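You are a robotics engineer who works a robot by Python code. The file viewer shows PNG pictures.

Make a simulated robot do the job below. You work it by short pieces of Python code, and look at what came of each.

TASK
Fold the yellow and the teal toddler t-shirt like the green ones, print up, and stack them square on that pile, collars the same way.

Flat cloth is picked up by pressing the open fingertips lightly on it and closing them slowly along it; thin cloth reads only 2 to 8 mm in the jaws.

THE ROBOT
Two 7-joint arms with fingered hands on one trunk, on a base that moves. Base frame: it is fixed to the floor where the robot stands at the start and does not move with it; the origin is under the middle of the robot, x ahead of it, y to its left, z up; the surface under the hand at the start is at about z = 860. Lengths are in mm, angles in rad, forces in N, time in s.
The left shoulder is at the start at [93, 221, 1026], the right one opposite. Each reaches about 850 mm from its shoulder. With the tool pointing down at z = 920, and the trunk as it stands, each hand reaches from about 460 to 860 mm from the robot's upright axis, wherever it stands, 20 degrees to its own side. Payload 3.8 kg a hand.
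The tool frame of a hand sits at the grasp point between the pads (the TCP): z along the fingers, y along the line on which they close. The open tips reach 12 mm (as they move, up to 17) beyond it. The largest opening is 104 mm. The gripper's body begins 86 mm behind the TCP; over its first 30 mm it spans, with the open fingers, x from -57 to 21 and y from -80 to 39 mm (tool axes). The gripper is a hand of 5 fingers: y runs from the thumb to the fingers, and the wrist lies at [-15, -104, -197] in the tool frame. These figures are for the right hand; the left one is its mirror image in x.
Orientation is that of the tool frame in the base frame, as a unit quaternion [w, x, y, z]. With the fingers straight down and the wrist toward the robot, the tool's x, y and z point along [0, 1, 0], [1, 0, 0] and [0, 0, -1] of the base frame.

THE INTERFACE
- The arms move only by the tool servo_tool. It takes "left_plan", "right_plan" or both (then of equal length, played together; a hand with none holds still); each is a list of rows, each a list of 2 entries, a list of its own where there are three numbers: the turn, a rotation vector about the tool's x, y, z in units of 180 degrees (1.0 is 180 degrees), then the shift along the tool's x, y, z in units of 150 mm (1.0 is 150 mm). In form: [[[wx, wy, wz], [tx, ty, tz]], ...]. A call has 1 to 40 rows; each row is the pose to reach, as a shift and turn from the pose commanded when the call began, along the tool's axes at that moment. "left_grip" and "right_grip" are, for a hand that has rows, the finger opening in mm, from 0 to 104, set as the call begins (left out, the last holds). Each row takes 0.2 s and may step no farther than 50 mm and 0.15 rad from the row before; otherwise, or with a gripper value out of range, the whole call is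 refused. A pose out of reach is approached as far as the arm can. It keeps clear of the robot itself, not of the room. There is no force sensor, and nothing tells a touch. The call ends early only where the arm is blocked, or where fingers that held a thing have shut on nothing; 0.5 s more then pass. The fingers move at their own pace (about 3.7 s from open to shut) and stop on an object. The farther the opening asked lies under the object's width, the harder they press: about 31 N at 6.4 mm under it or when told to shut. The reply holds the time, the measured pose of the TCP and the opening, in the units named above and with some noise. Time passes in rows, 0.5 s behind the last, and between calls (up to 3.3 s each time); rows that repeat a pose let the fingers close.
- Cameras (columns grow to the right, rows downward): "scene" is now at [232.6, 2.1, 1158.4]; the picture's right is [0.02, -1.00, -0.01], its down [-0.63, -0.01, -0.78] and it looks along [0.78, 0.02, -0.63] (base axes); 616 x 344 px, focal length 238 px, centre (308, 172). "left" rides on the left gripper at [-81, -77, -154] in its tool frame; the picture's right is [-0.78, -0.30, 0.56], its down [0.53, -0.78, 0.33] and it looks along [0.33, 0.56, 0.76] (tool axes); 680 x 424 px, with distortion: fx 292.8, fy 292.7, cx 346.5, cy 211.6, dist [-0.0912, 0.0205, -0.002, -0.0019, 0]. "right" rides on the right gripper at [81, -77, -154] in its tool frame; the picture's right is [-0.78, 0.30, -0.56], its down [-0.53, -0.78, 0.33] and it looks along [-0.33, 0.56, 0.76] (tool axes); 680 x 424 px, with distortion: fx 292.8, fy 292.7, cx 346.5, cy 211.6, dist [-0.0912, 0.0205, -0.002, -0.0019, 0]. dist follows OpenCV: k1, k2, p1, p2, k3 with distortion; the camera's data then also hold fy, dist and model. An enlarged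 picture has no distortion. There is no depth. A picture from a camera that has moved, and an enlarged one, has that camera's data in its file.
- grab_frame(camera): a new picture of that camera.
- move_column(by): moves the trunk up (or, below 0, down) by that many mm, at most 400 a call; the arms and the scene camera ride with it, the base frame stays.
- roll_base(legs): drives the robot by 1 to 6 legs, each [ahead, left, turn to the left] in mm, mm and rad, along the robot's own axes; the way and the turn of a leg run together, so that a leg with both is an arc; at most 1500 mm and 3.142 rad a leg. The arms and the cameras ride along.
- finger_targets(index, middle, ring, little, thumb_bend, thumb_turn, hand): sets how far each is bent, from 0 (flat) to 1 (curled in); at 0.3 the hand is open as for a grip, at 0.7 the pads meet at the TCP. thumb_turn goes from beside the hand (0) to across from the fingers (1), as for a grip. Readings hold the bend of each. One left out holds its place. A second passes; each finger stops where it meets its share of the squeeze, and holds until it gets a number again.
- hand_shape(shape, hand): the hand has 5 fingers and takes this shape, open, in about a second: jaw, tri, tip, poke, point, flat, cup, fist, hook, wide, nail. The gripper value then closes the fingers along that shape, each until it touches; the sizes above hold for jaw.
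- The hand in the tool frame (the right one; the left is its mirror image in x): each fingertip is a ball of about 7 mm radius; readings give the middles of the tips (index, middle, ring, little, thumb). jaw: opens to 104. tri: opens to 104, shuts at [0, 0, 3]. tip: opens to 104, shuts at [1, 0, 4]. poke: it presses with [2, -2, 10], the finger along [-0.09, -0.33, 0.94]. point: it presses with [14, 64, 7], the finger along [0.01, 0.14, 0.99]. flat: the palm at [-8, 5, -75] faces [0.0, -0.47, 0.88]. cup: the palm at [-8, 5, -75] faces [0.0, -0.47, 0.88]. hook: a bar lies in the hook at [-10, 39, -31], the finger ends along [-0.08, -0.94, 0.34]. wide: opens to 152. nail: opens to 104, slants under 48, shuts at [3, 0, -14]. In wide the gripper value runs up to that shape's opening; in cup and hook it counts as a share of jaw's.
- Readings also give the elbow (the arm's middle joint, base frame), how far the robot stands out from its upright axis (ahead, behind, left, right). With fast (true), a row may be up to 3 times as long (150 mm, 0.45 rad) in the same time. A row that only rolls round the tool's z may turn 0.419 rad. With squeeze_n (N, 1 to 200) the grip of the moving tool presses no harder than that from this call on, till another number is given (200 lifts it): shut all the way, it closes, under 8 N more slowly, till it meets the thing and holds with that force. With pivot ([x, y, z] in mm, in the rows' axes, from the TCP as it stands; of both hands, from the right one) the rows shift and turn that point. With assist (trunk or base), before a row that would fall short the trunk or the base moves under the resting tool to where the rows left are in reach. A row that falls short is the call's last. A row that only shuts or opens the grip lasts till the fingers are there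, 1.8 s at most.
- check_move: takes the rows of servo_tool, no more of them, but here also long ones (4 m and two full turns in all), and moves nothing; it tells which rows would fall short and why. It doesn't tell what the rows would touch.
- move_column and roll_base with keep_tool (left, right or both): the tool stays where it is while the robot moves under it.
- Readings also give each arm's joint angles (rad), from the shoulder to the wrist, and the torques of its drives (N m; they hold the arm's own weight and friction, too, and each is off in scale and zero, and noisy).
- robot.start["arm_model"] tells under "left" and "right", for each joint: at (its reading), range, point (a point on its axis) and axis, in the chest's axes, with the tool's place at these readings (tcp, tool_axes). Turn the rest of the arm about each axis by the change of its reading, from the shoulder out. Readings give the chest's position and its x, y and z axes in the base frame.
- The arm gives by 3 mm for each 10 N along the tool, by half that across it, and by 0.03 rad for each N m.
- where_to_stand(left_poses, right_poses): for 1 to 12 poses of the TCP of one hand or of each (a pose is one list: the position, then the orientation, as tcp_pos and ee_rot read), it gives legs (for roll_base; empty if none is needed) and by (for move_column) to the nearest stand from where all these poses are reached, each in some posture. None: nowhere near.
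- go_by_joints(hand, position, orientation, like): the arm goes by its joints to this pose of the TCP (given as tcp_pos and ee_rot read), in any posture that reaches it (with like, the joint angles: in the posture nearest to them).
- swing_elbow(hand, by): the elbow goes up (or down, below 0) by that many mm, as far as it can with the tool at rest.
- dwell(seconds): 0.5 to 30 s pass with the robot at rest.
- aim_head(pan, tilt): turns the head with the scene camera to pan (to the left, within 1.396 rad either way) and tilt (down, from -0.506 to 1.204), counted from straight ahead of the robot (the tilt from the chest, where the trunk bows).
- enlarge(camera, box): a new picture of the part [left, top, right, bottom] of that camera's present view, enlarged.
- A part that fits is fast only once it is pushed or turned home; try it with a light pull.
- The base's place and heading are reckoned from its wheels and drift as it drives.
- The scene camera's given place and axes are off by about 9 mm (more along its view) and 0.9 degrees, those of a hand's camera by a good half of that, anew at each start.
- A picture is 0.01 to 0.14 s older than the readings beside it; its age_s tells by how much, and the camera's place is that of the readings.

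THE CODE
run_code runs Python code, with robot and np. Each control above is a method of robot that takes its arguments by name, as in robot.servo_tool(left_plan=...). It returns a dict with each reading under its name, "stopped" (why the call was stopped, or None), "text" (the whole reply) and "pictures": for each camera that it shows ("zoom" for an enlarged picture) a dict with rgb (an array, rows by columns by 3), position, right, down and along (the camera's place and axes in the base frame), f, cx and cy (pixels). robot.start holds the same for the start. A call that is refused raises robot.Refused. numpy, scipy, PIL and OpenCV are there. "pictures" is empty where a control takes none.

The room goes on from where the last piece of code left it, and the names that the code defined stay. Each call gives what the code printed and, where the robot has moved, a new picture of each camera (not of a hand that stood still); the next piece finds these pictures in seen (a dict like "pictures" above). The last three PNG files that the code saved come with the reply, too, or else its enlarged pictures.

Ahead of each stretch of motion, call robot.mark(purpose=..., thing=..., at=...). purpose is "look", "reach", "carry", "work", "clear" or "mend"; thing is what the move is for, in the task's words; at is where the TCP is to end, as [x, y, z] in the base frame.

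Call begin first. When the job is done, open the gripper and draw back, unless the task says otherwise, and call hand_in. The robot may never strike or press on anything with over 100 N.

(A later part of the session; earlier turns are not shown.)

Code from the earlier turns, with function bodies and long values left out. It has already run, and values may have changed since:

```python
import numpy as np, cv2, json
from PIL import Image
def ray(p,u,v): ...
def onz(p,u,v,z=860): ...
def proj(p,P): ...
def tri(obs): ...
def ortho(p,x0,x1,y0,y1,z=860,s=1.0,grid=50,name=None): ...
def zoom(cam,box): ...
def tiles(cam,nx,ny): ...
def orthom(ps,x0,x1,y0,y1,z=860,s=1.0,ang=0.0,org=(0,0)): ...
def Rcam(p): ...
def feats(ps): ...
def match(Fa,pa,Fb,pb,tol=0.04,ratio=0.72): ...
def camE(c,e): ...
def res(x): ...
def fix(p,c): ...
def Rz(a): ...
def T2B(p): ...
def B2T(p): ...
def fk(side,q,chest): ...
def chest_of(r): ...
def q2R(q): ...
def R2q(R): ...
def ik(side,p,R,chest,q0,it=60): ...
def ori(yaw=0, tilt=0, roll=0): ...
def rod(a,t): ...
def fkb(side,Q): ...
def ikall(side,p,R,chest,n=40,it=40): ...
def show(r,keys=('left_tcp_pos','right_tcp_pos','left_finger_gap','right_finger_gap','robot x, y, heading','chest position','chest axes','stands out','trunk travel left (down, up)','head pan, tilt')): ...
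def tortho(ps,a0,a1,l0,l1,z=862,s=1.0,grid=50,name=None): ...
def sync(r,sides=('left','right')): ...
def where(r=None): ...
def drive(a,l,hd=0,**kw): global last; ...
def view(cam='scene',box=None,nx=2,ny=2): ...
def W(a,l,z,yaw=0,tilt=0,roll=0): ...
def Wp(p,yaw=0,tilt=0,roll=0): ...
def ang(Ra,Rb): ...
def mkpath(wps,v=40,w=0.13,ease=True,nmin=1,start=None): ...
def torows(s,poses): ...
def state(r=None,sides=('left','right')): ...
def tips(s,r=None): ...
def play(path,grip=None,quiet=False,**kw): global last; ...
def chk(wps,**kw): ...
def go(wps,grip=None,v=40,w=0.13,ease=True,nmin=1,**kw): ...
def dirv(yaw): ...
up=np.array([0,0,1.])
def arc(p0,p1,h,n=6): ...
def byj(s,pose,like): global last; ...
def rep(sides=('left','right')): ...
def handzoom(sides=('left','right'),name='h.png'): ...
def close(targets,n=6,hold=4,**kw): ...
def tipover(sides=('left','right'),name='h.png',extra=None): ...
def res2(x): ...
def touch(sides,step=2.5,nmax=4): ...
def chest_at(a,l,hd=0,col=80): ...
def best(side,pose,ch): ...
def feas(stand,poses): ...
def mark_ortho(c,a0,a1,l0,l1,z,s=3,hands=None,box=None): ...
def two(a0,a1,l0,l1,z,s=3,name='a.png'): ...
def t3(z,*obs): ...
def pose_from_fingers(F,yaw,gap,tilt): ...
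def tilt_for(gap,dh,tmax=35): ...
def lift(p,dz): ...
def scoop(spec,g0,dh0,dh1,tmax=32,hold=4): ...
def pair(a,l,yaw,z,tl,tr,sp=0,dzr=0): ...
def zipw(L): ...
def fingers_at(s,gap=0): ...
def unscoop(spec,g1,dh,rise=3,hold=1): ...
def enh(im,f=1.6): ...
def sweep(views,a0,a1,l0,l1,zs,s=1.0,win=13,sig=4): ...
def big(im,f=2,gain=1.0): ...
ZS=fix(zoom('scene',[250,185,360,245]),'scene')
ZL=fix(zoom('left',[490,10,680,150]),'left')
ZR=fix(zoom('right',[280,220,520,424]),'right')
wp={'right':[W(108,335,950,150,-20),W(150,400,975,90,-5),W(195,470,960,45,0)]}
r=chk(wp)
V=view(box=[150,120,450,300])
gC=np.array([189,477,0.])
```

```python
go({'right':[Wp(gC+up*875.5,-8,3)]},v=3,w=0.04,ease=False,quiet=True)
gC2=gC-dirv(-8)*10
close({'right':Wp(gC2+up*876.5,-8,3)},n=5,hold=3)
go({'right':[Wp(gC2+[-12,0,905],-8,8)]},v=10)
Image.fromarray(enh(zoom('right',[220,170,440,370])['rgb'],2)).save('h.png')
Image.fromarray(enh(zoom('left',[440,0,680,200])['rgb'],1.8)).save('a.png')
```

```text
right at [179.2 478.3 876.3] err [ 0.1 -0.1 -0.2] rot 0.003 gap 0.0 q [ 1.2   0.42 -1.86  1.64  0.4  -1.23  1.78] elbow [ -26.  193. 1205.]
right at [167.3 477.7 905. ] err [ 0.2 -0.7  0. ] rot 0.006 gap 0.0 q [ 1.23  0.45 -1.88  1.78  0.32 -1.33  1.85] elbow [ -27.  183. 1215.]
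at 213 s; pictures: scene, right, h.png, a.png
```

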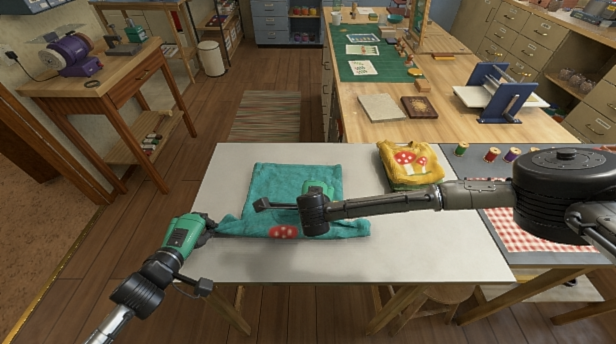

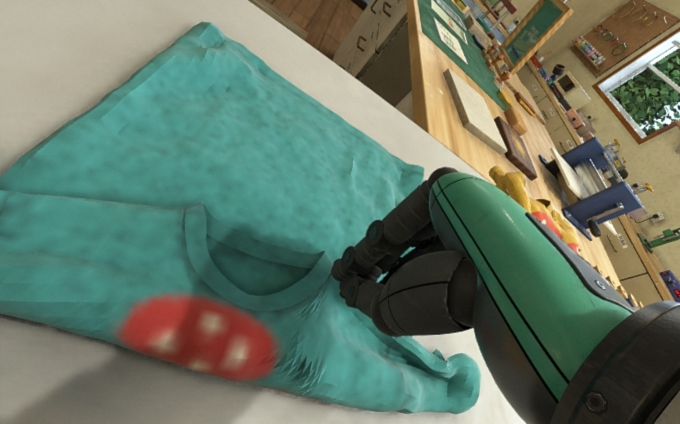

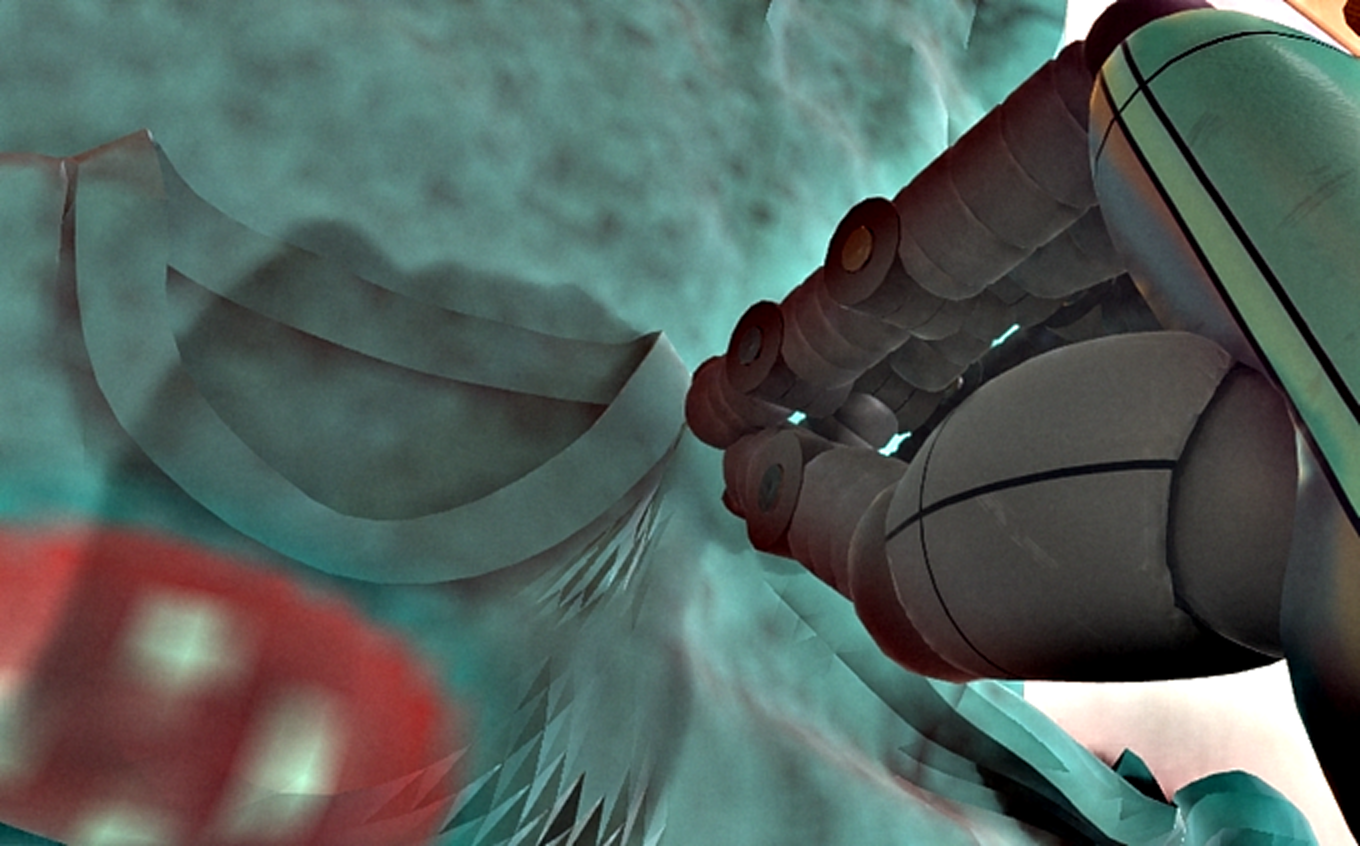

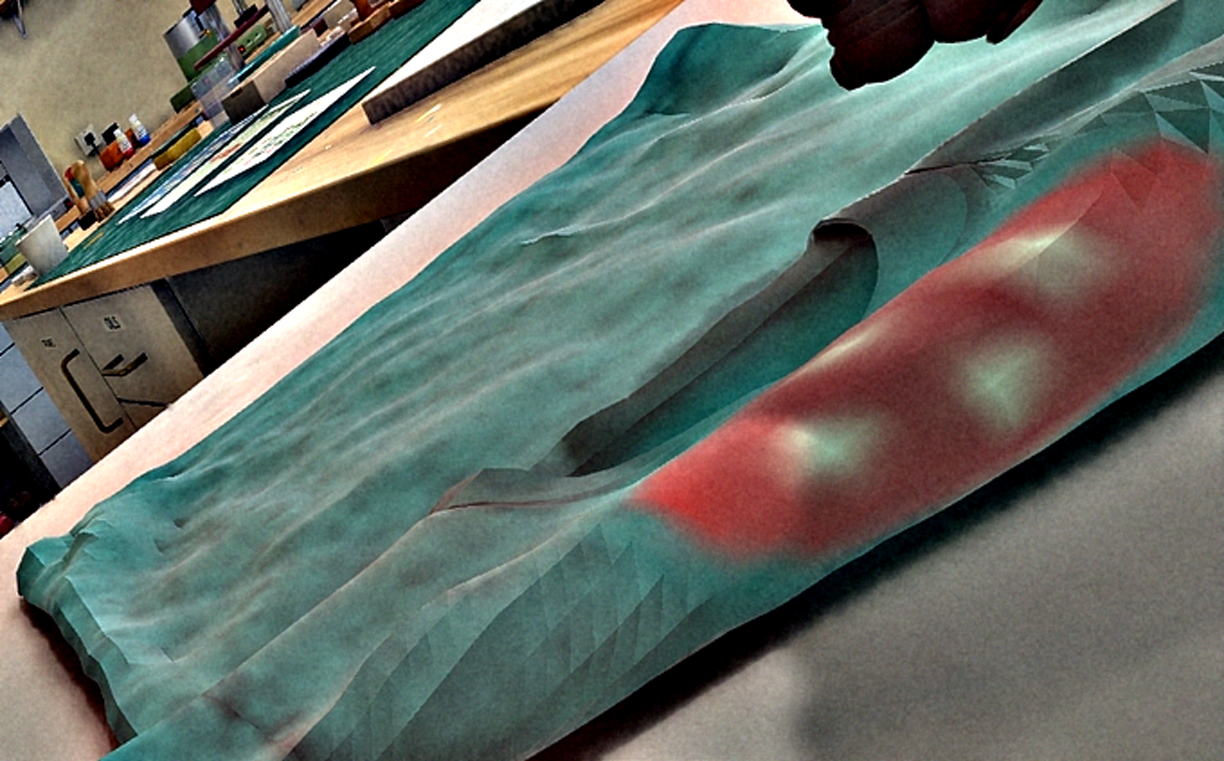

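```python
robot.mark(purpose='mend',thing='teal t-shirt, collar folded back',at=list(T2B([190,590,950])))
wp={'left':[W(118,742,925,-10,28,-5),W(112,728,975,-12,24,-12)],'right':[W(185,520,945,5,0),W(200,575,960,18,-12)]}
r=chk(wp)
if 'every row' in r['text']: go(wp,v=14,w=0.08,grip={'right':50})
ZS=fix(zoom('scene',[190,170,320,250]),'scene'); ZL=fix(zoom('left',[330,60,680,330]),'left'); ZR=fix(zoom('right',[80,60,400,400]),'right')
Image.fromarray(enh(ZS['rgb'],2)).save('a.png'); Image.fromarray(enh(ZL['rgb'],2)).save('h.png'); Image.fromarray(enh(ZR['rgb'],2)).save('t.png')
```

```text
6 rows: every row is in reach
left fingertips at the last pose, as now bent (base frame): [[696.0, 417.0, 974.0], [703.0, 434.0, 970.0], [713.0, 448.0, 970.0], [722.0, 463.0, 979.0], [691.0, 428.0, 970.0]]
right fingertips at the last pose, as now bent (base frame): [[720.0, 258.0, 956.0], [721.0, 240.0, 955.0], [721.0, 224.0, 958.0], [725.0, 208.0, 970.0], [713.0, 250.0, 959.0]]
left at [112.1 728.1 975.8] err [0.1 0.1 0.8] rot 0.004 gap 0.0 q [-0.46  1.16 -0.12  2.23  0.19 -0.36  1.01] elbow [-308.  994. 1199.]
right at [200.  574.  960.3] err [ 0.  -1.   0.3] rot 0.002 gap 49.4 q [ 1.38  0.2  -1.73  1.37  1.03 -1.09  1.02] elbow [   5.  254. 1254.]
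at 216 s; pictures: scene, right, left, a.png, h.png, t.png
```

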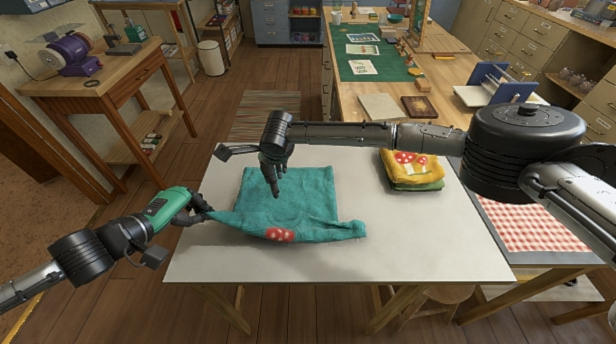

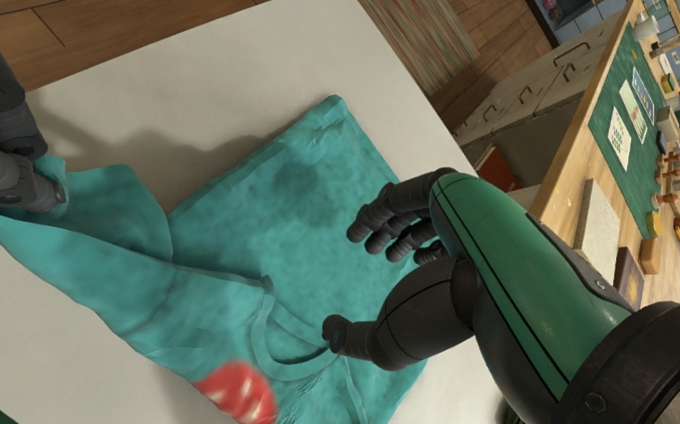

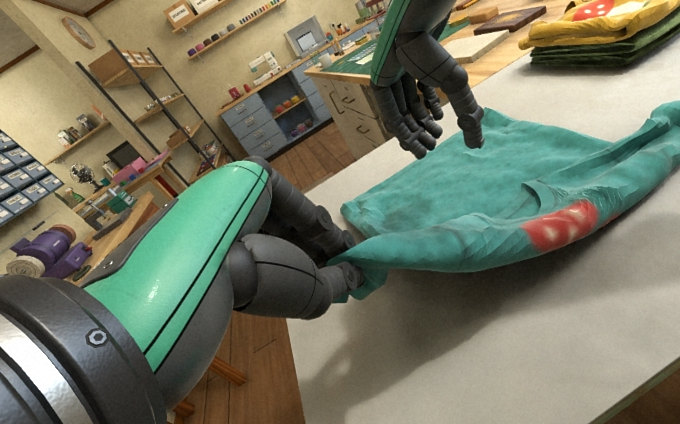

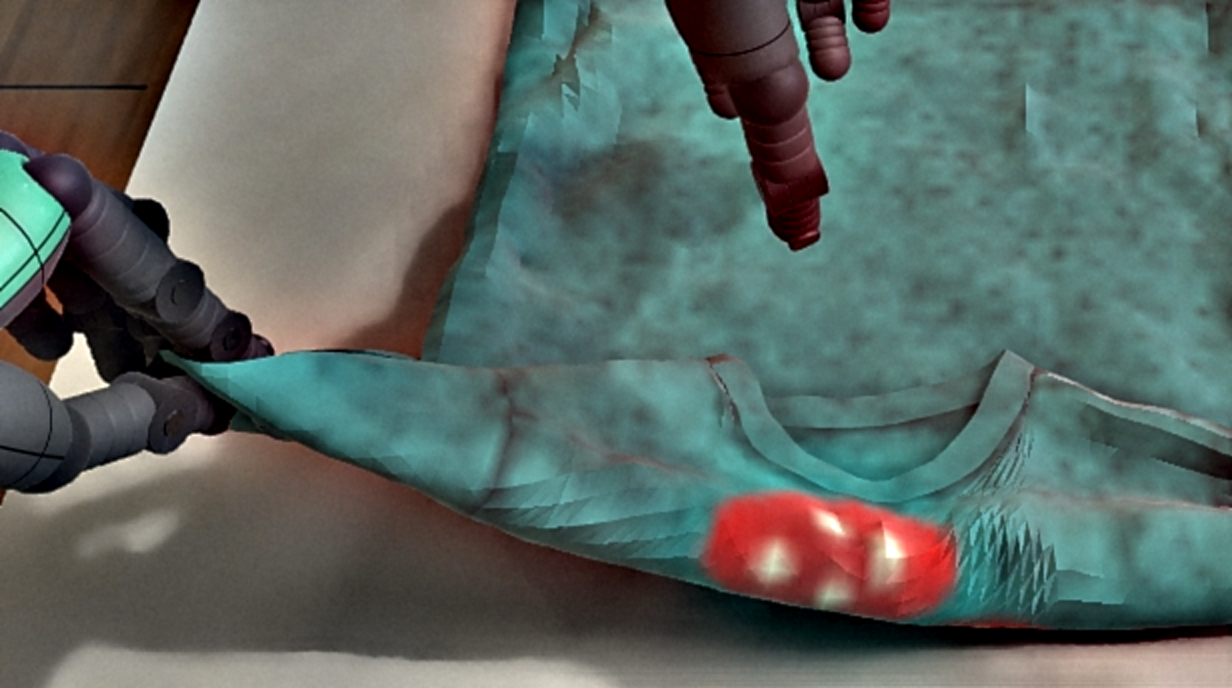

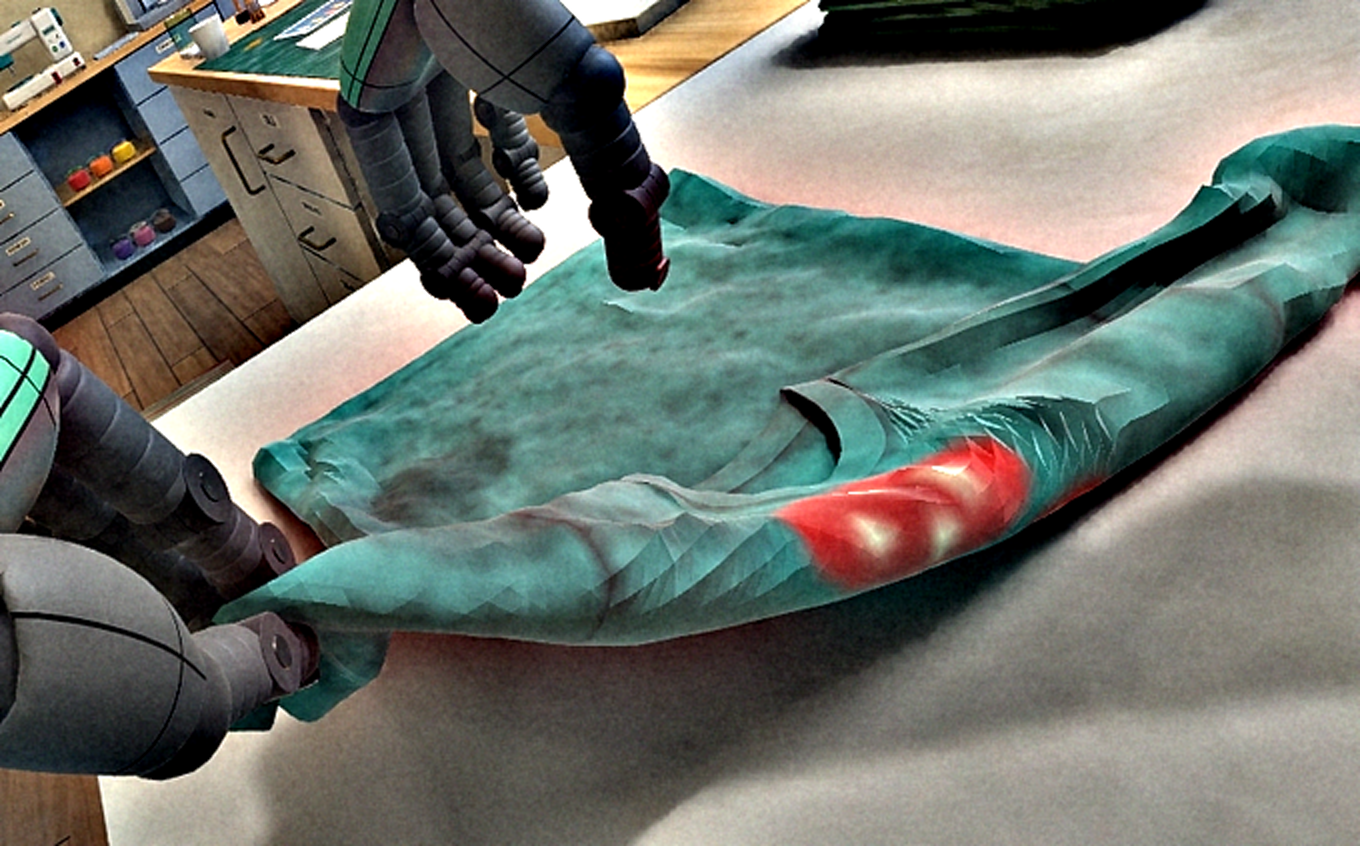

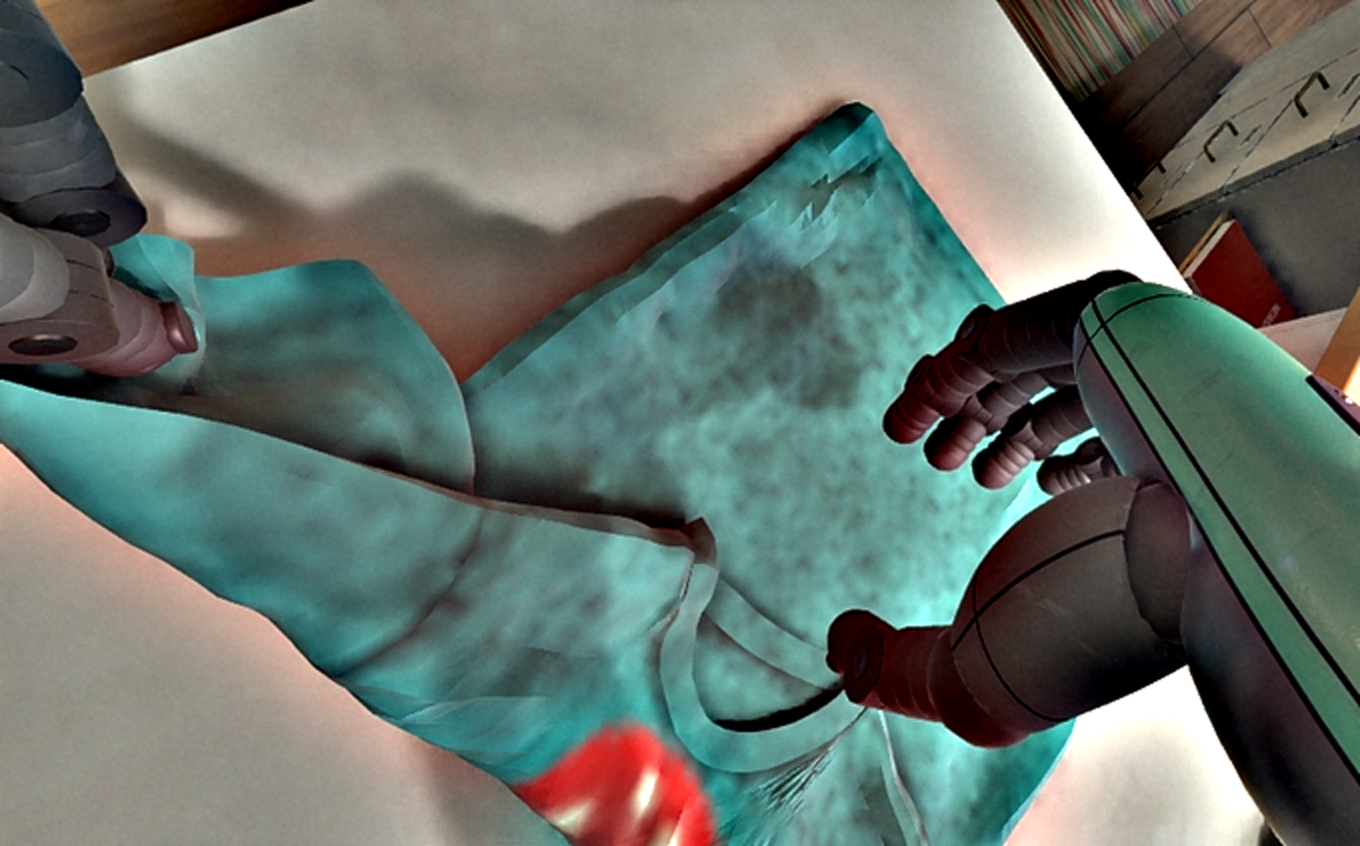

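```python
for n,o in [('armhole top',[(ZS,505/2,370/2),(ZL,520/2,512/2),(ZR,482/2,500/2)]),('armhole top SR',[(ZS,505/2,370/2),(ZR,482/2,500/2)]),('neck base',[(ZS,710/2,362/2),(ZL,625/2,478/2),(ZR,694/2,548/2)]),('neck base SR',[(ZS,710/2,362/2),(ZR,694/2,548/2)]),('L tip',[(ZS,725/2,354/2),(ZR,703/2,518/2)]),('R tip',[(ZS,1006/2,350/2),(ZL,783/2,388/2)]),('underarm',[(ZS,424/2,358/2),(ZR,462/2,385/2)]),('armhole roll',[(ZS,472/2,510/2),(ZL,590/2,640/2),(ZR,335/2,676/2)])]:
    P,e=tri(o); print(n,B2T(P).round(1),e)
```

```text
armhole top [132.  653.8 941.2] [1.0, 1.9, 2.0]
armhole top SR [131.  652.4 944.7] [0.5, 0.5]
neck base [164.3 602.8 896.4] [1.2, 4.3, 5.2]
neck base SR [161.2 600.9 904.5] [2.0, 2.0]
L tip [173.4 601.1 888.2] [0.1, 0.1]
R tip [200.6 511.9 849.4] [0.4, 0.4]
underarm [145.8 680.1 929.6] [2.1, 2.1]
armhole roll [ 89.7 655.2 935. ] [2.2, 11.4, 12.8]
at 216 s; pictures: none, as the robot has not moved
```

```python
A_=np.array([162,601,902.]); B_=np.array([131,653,944.]); Pe=A_+(B_-A_)*0.36
Rg=ori(28,-38,28); print(Pe,Rg)
G=Pe+np.array([-11,-6,0.])
for t in [[6,27,4],[-11,27,4],[-28,28,0],[0,-27,3]]: print((G+Rg@np.array(t)).round())
wp={'right':[Wp(G-45*Rg[:,2],28,-38,28),Wp(G,28,-38,28)]}
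r=chk({'right':wp['right']+[W(100,605,945,35,-15,15),W(50,603,925,42,0,5),W(22,602,892,45,10,0)]})
if 'every row' in r['text']:
    go(wp,v=13,w=0.09,grip=40)
    Image.fromarray(enh(zoom('right',[220,170,440,370])['rgb'],2)).save('t.png')
    Image.fromarray(enh(zoom('left',[380,120,600,290])['rgb'],2)).save('h.png')
```

```text
[150.84 619.72 917.12] [[-0.159  0.696 -0.7  ]
 [ 0.915  0.37   0.159]
 [ 0.37  -0.616 -0.696]]
[155. 630. 900.]
[158. 614. 894.]
[164. 598. 890.]
[119. 604. 932.]
16 rows: every row is in reach
right fingertips at the last pose, as now bent (base frame): [[592.0, 362.0, 894.0], [599.0, 346.0, 894.0], [605.0, 331.0, 898.0], [612.0, 317.0, 910.0], [536.0, 331.0, 883.0]]
right at [139.7 613.1 916.8] err [-0.2 -0.6 -0.3] rot 0.005 gap 40.0 q [ 1.15  0.05 -1.51  0.92  1.57 -1.17  0.59] elbow [ -13.  299. 1198.]
at 219 s; pictures: scene, right, t.png, h.png
```

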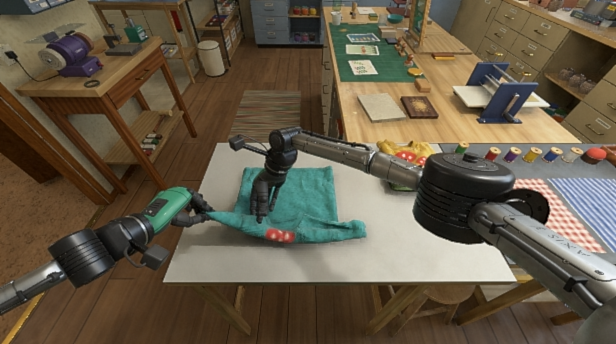

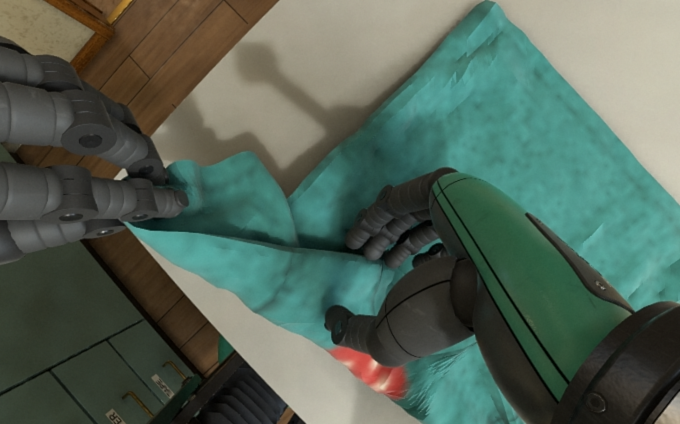

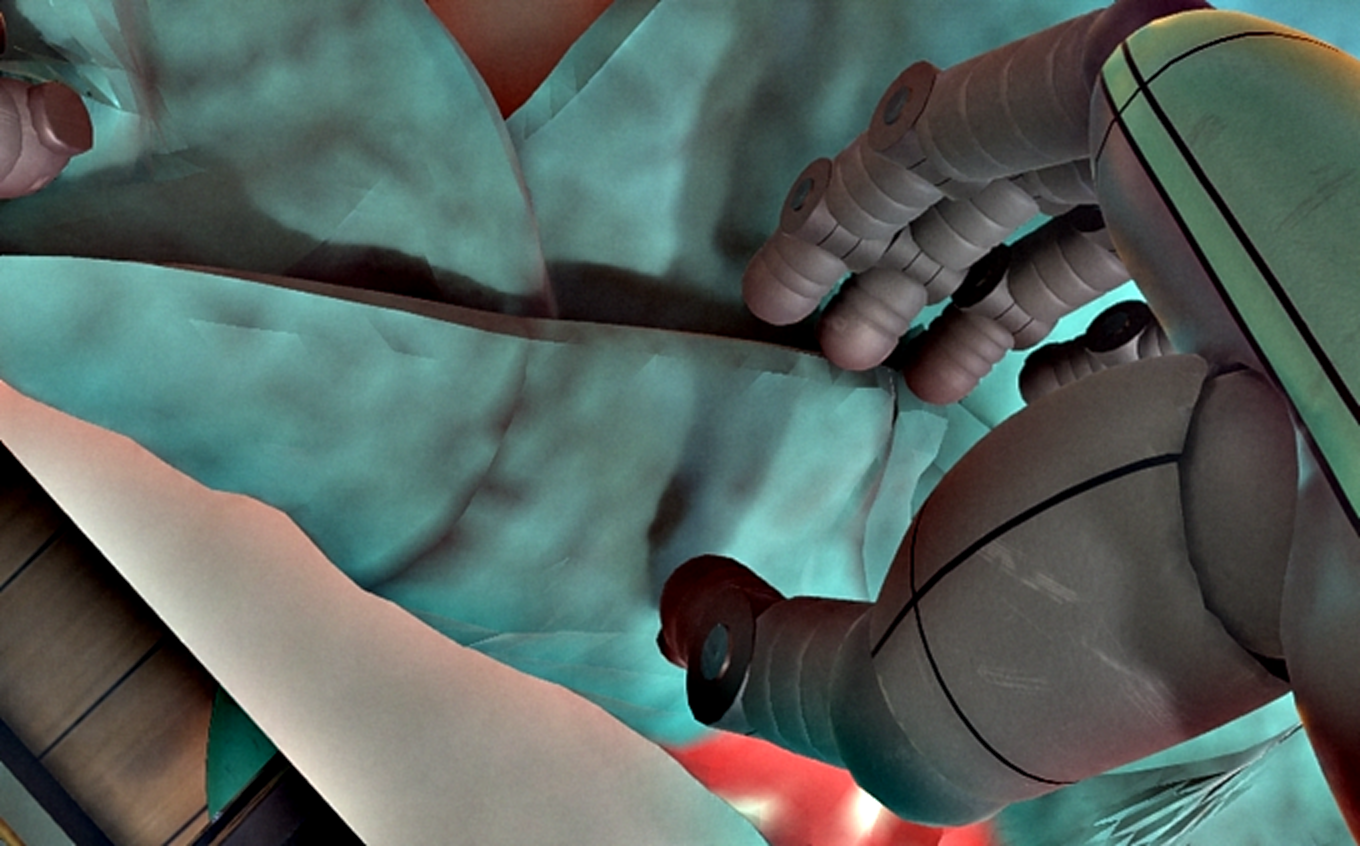

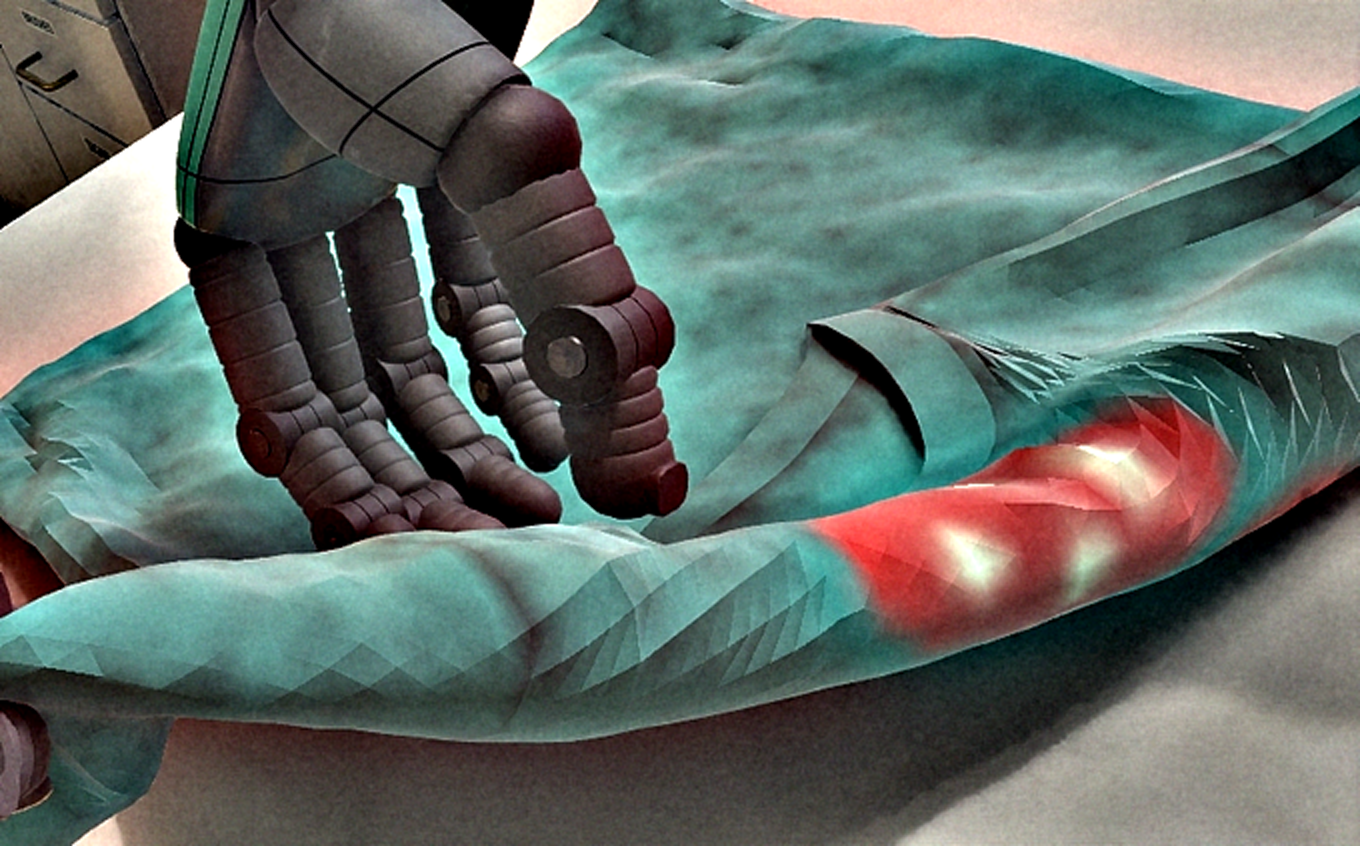

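```python
hv=dirv(28)
G1=G+hv*6-up*9; G2=G-hv*7-up*9
go({'right':[Wp(G1,28,-38,28),Wp(G2,28,-38,28)]},v=6,ease=False)
Image.fromarray(enh(zoom('right',[220,170,440,370])['rgb'],2)).save('t.png')
```

```text
right at [134.2 609.4 908.2] err [ 0.5 -1.   0.1] rot 0.005 gap 40.0 q [ 1.13  0.07 -1.51  0.94  1.55 -1.15  0.6 ] elbow [ -16.  293. 1193.]
at 221 s; pictures: scene, right, t.png
```

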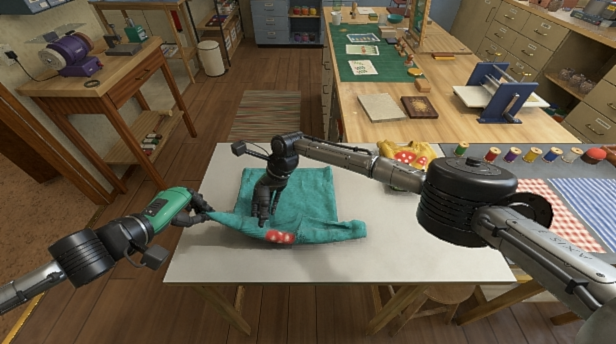

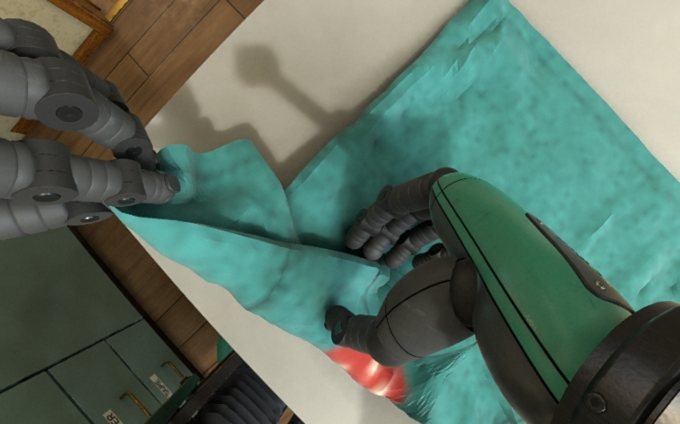

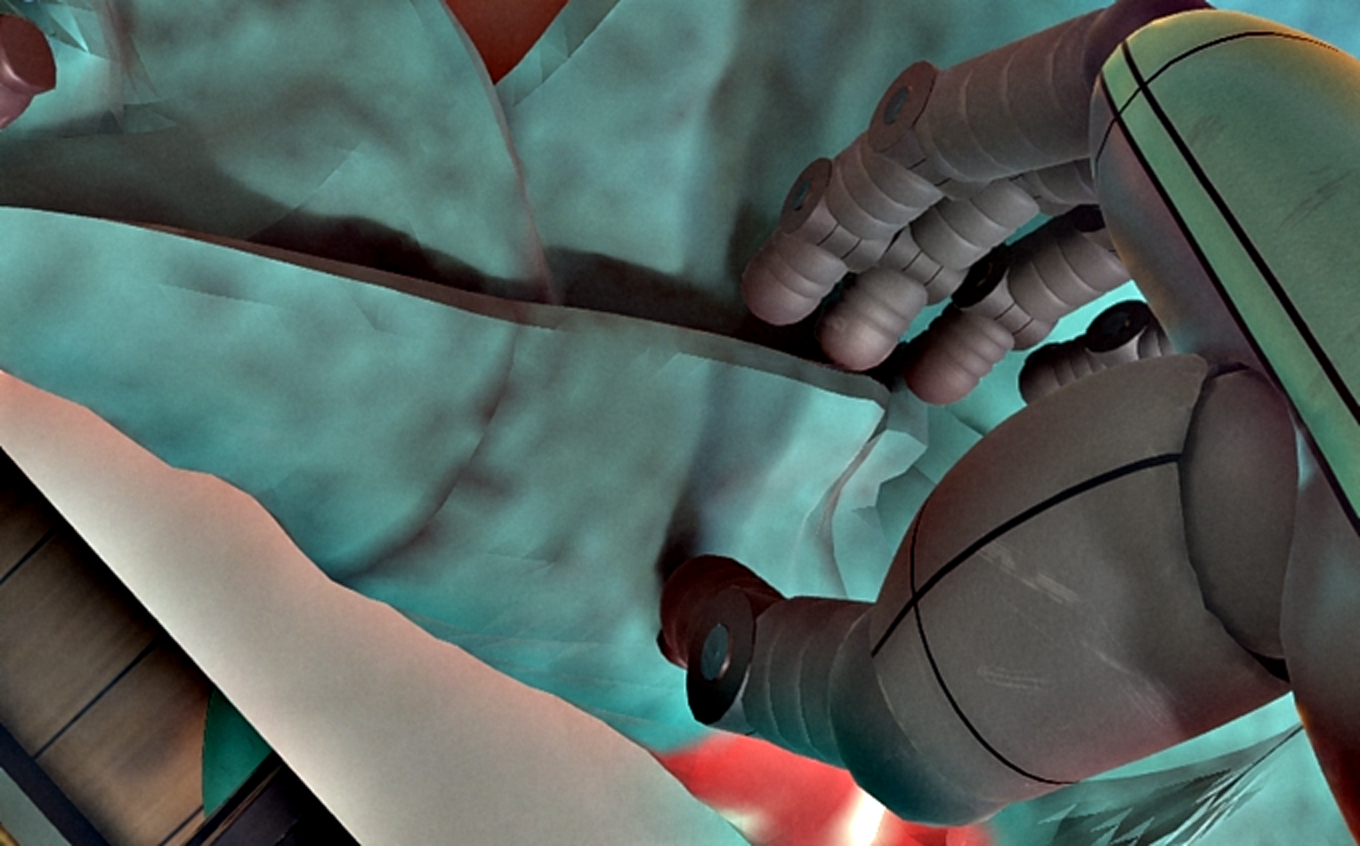

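```python
close({'right':Wp(G2-up*2,28,-38,28)},n=7,hold=3)
go({'right':[Wp(G2+[-14,-2,26],30,-30,24)]},v=9)
Image.fromarray(enh(zoom('right',[200,150,440,390])['rgb'],2)).save('t.png')
Image.fromarray(enh(zoom('left',[380,100,620,290])['rgb'],2)).save('h.png')
```

```text
right at [134.1 610.2 906.3] err [ 0.4 -0.2  0.2] rot 0.005 gap 0.0 q [ 1.13  0.07 -1.51  0.94  1.55 -1.15  0.59] elbow [ -16.  295. 1192.]
right at [119.7 607.6 934.3] err [ 0.  -0.9  0.2] rot 0.004 gap 0.0 q [ 1.2   0.21 -1.58  1.27  1.45 -1.07  0.73] elbow [ -10.  254. 1209.]
at 227 s; pictures: scene, right, t.png, h.png
```

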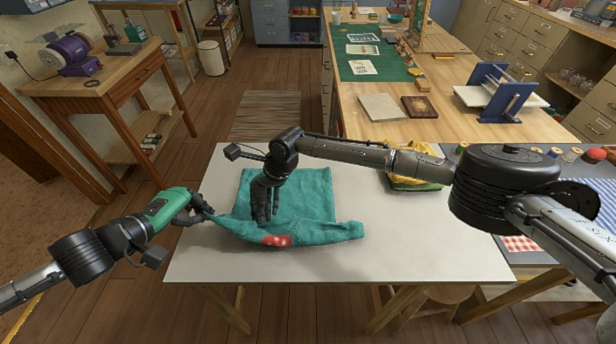

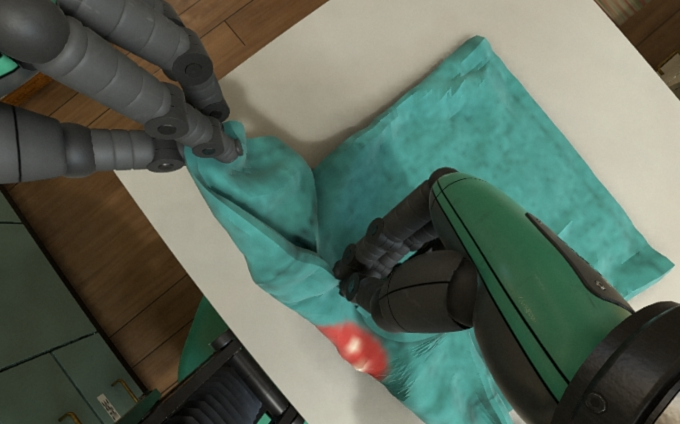

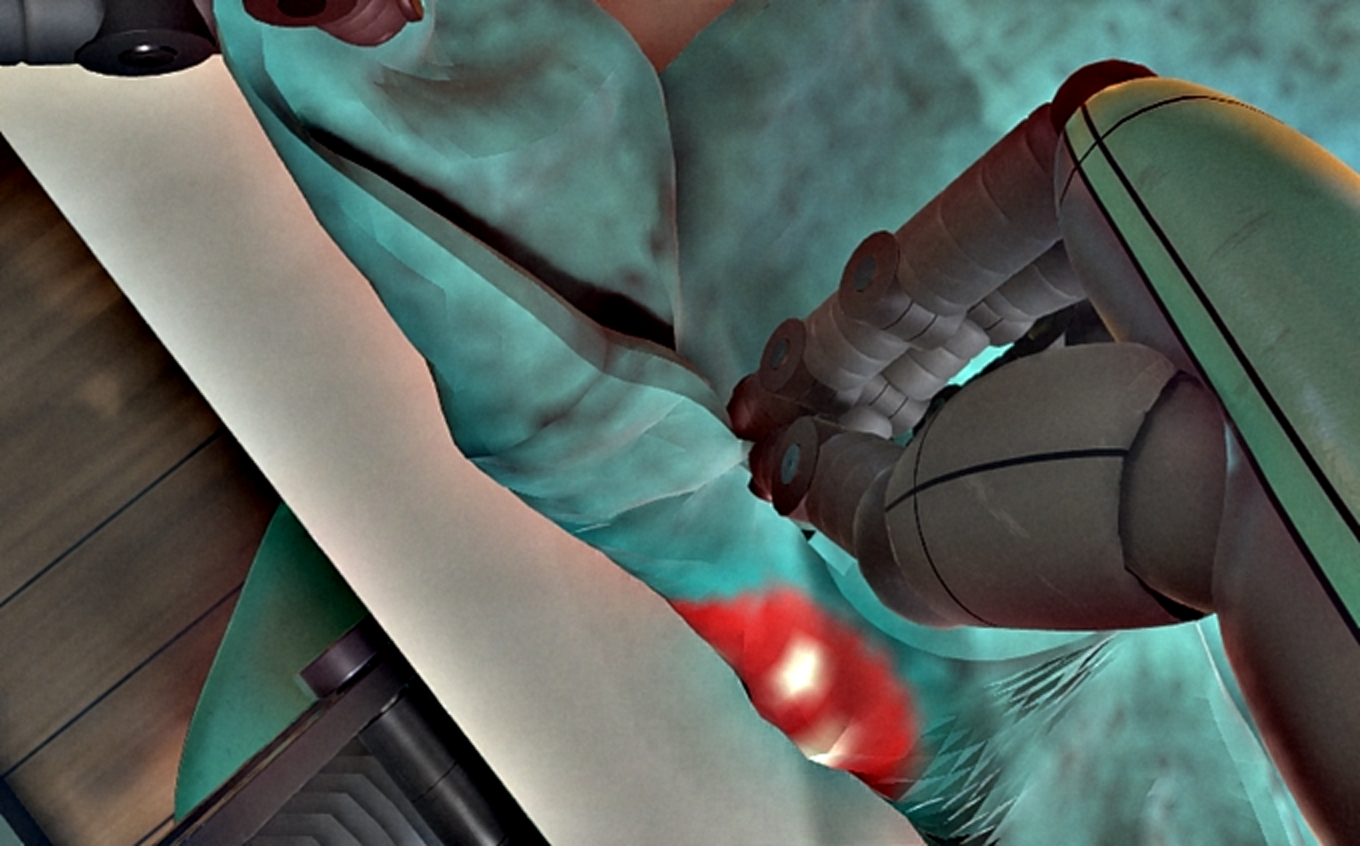

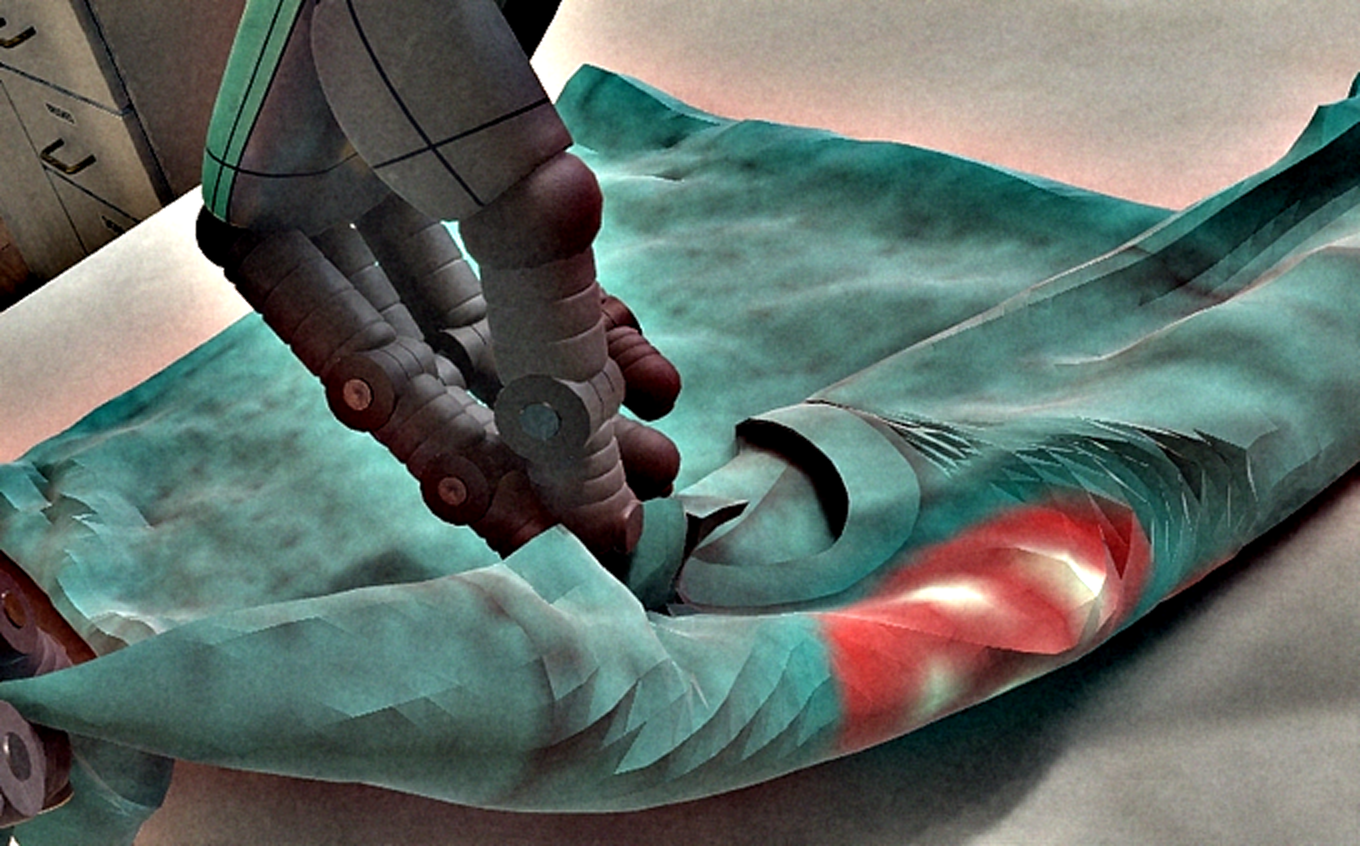

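```python
wp={'right':[W(88,606,948,34,-15,14),W(45,606,928,40,3,5),W(18,606,897,42,18,0)],'left':[W(110,738,935,-11,26,-8),W(106,746,903,-10,28,-3),W(104,750,886,-10,28,0)]}
r=chk(wp)
if 'every row' in r['text']:
    go(wp,v=13,w=0.08)
    V=view(box=[150,120,450,300]); tortho(V,-50,450,250,850,z=866,s=1.8,name='t.png')
    Image.fromarray(enh(zoom('left',[330,30,680,330])['rgb'],2)).save('h.png')
```

```text
10 rows: every row is in reach
left fingertips at the last pose, as now bent (base frame): [[699.0, 441.0, 884.0], [703.0, 459.0, 883.0], [712.0, 474.0, 886.0], [717.0, 489.0, 898.0], [692.0, 452.0, 880.0]]
right fingertips at the last pose, as now bent (base frame): [[563.0, 355.0, 894.0], [569.0, 339.0, 893.0], [572.0, 323.0, 897.0], [576.0, 308.0, 909.0], [559.0, 347.0, 894.0]]
right at [ 18.5 606.5 898.5] err [0.5 0.5 1.5] rot 0.008 gap 0.0 q [ 0.94  0.49 -1.87  2.01 -0.21 -0.96  1.42] elbow [ -69.  173. 1149.]
left at [102.7 749.2 885.9] err [-1.3 -0.8 -0.1] rot 0.005 gap 0.0 q [-0.52  0.69 -0.15  2.05 -0.26 -0.32  0.83] elbow [-370.  909. 1106.]
at 230 s; pictures: scene, right, left, t.png, h.png
```

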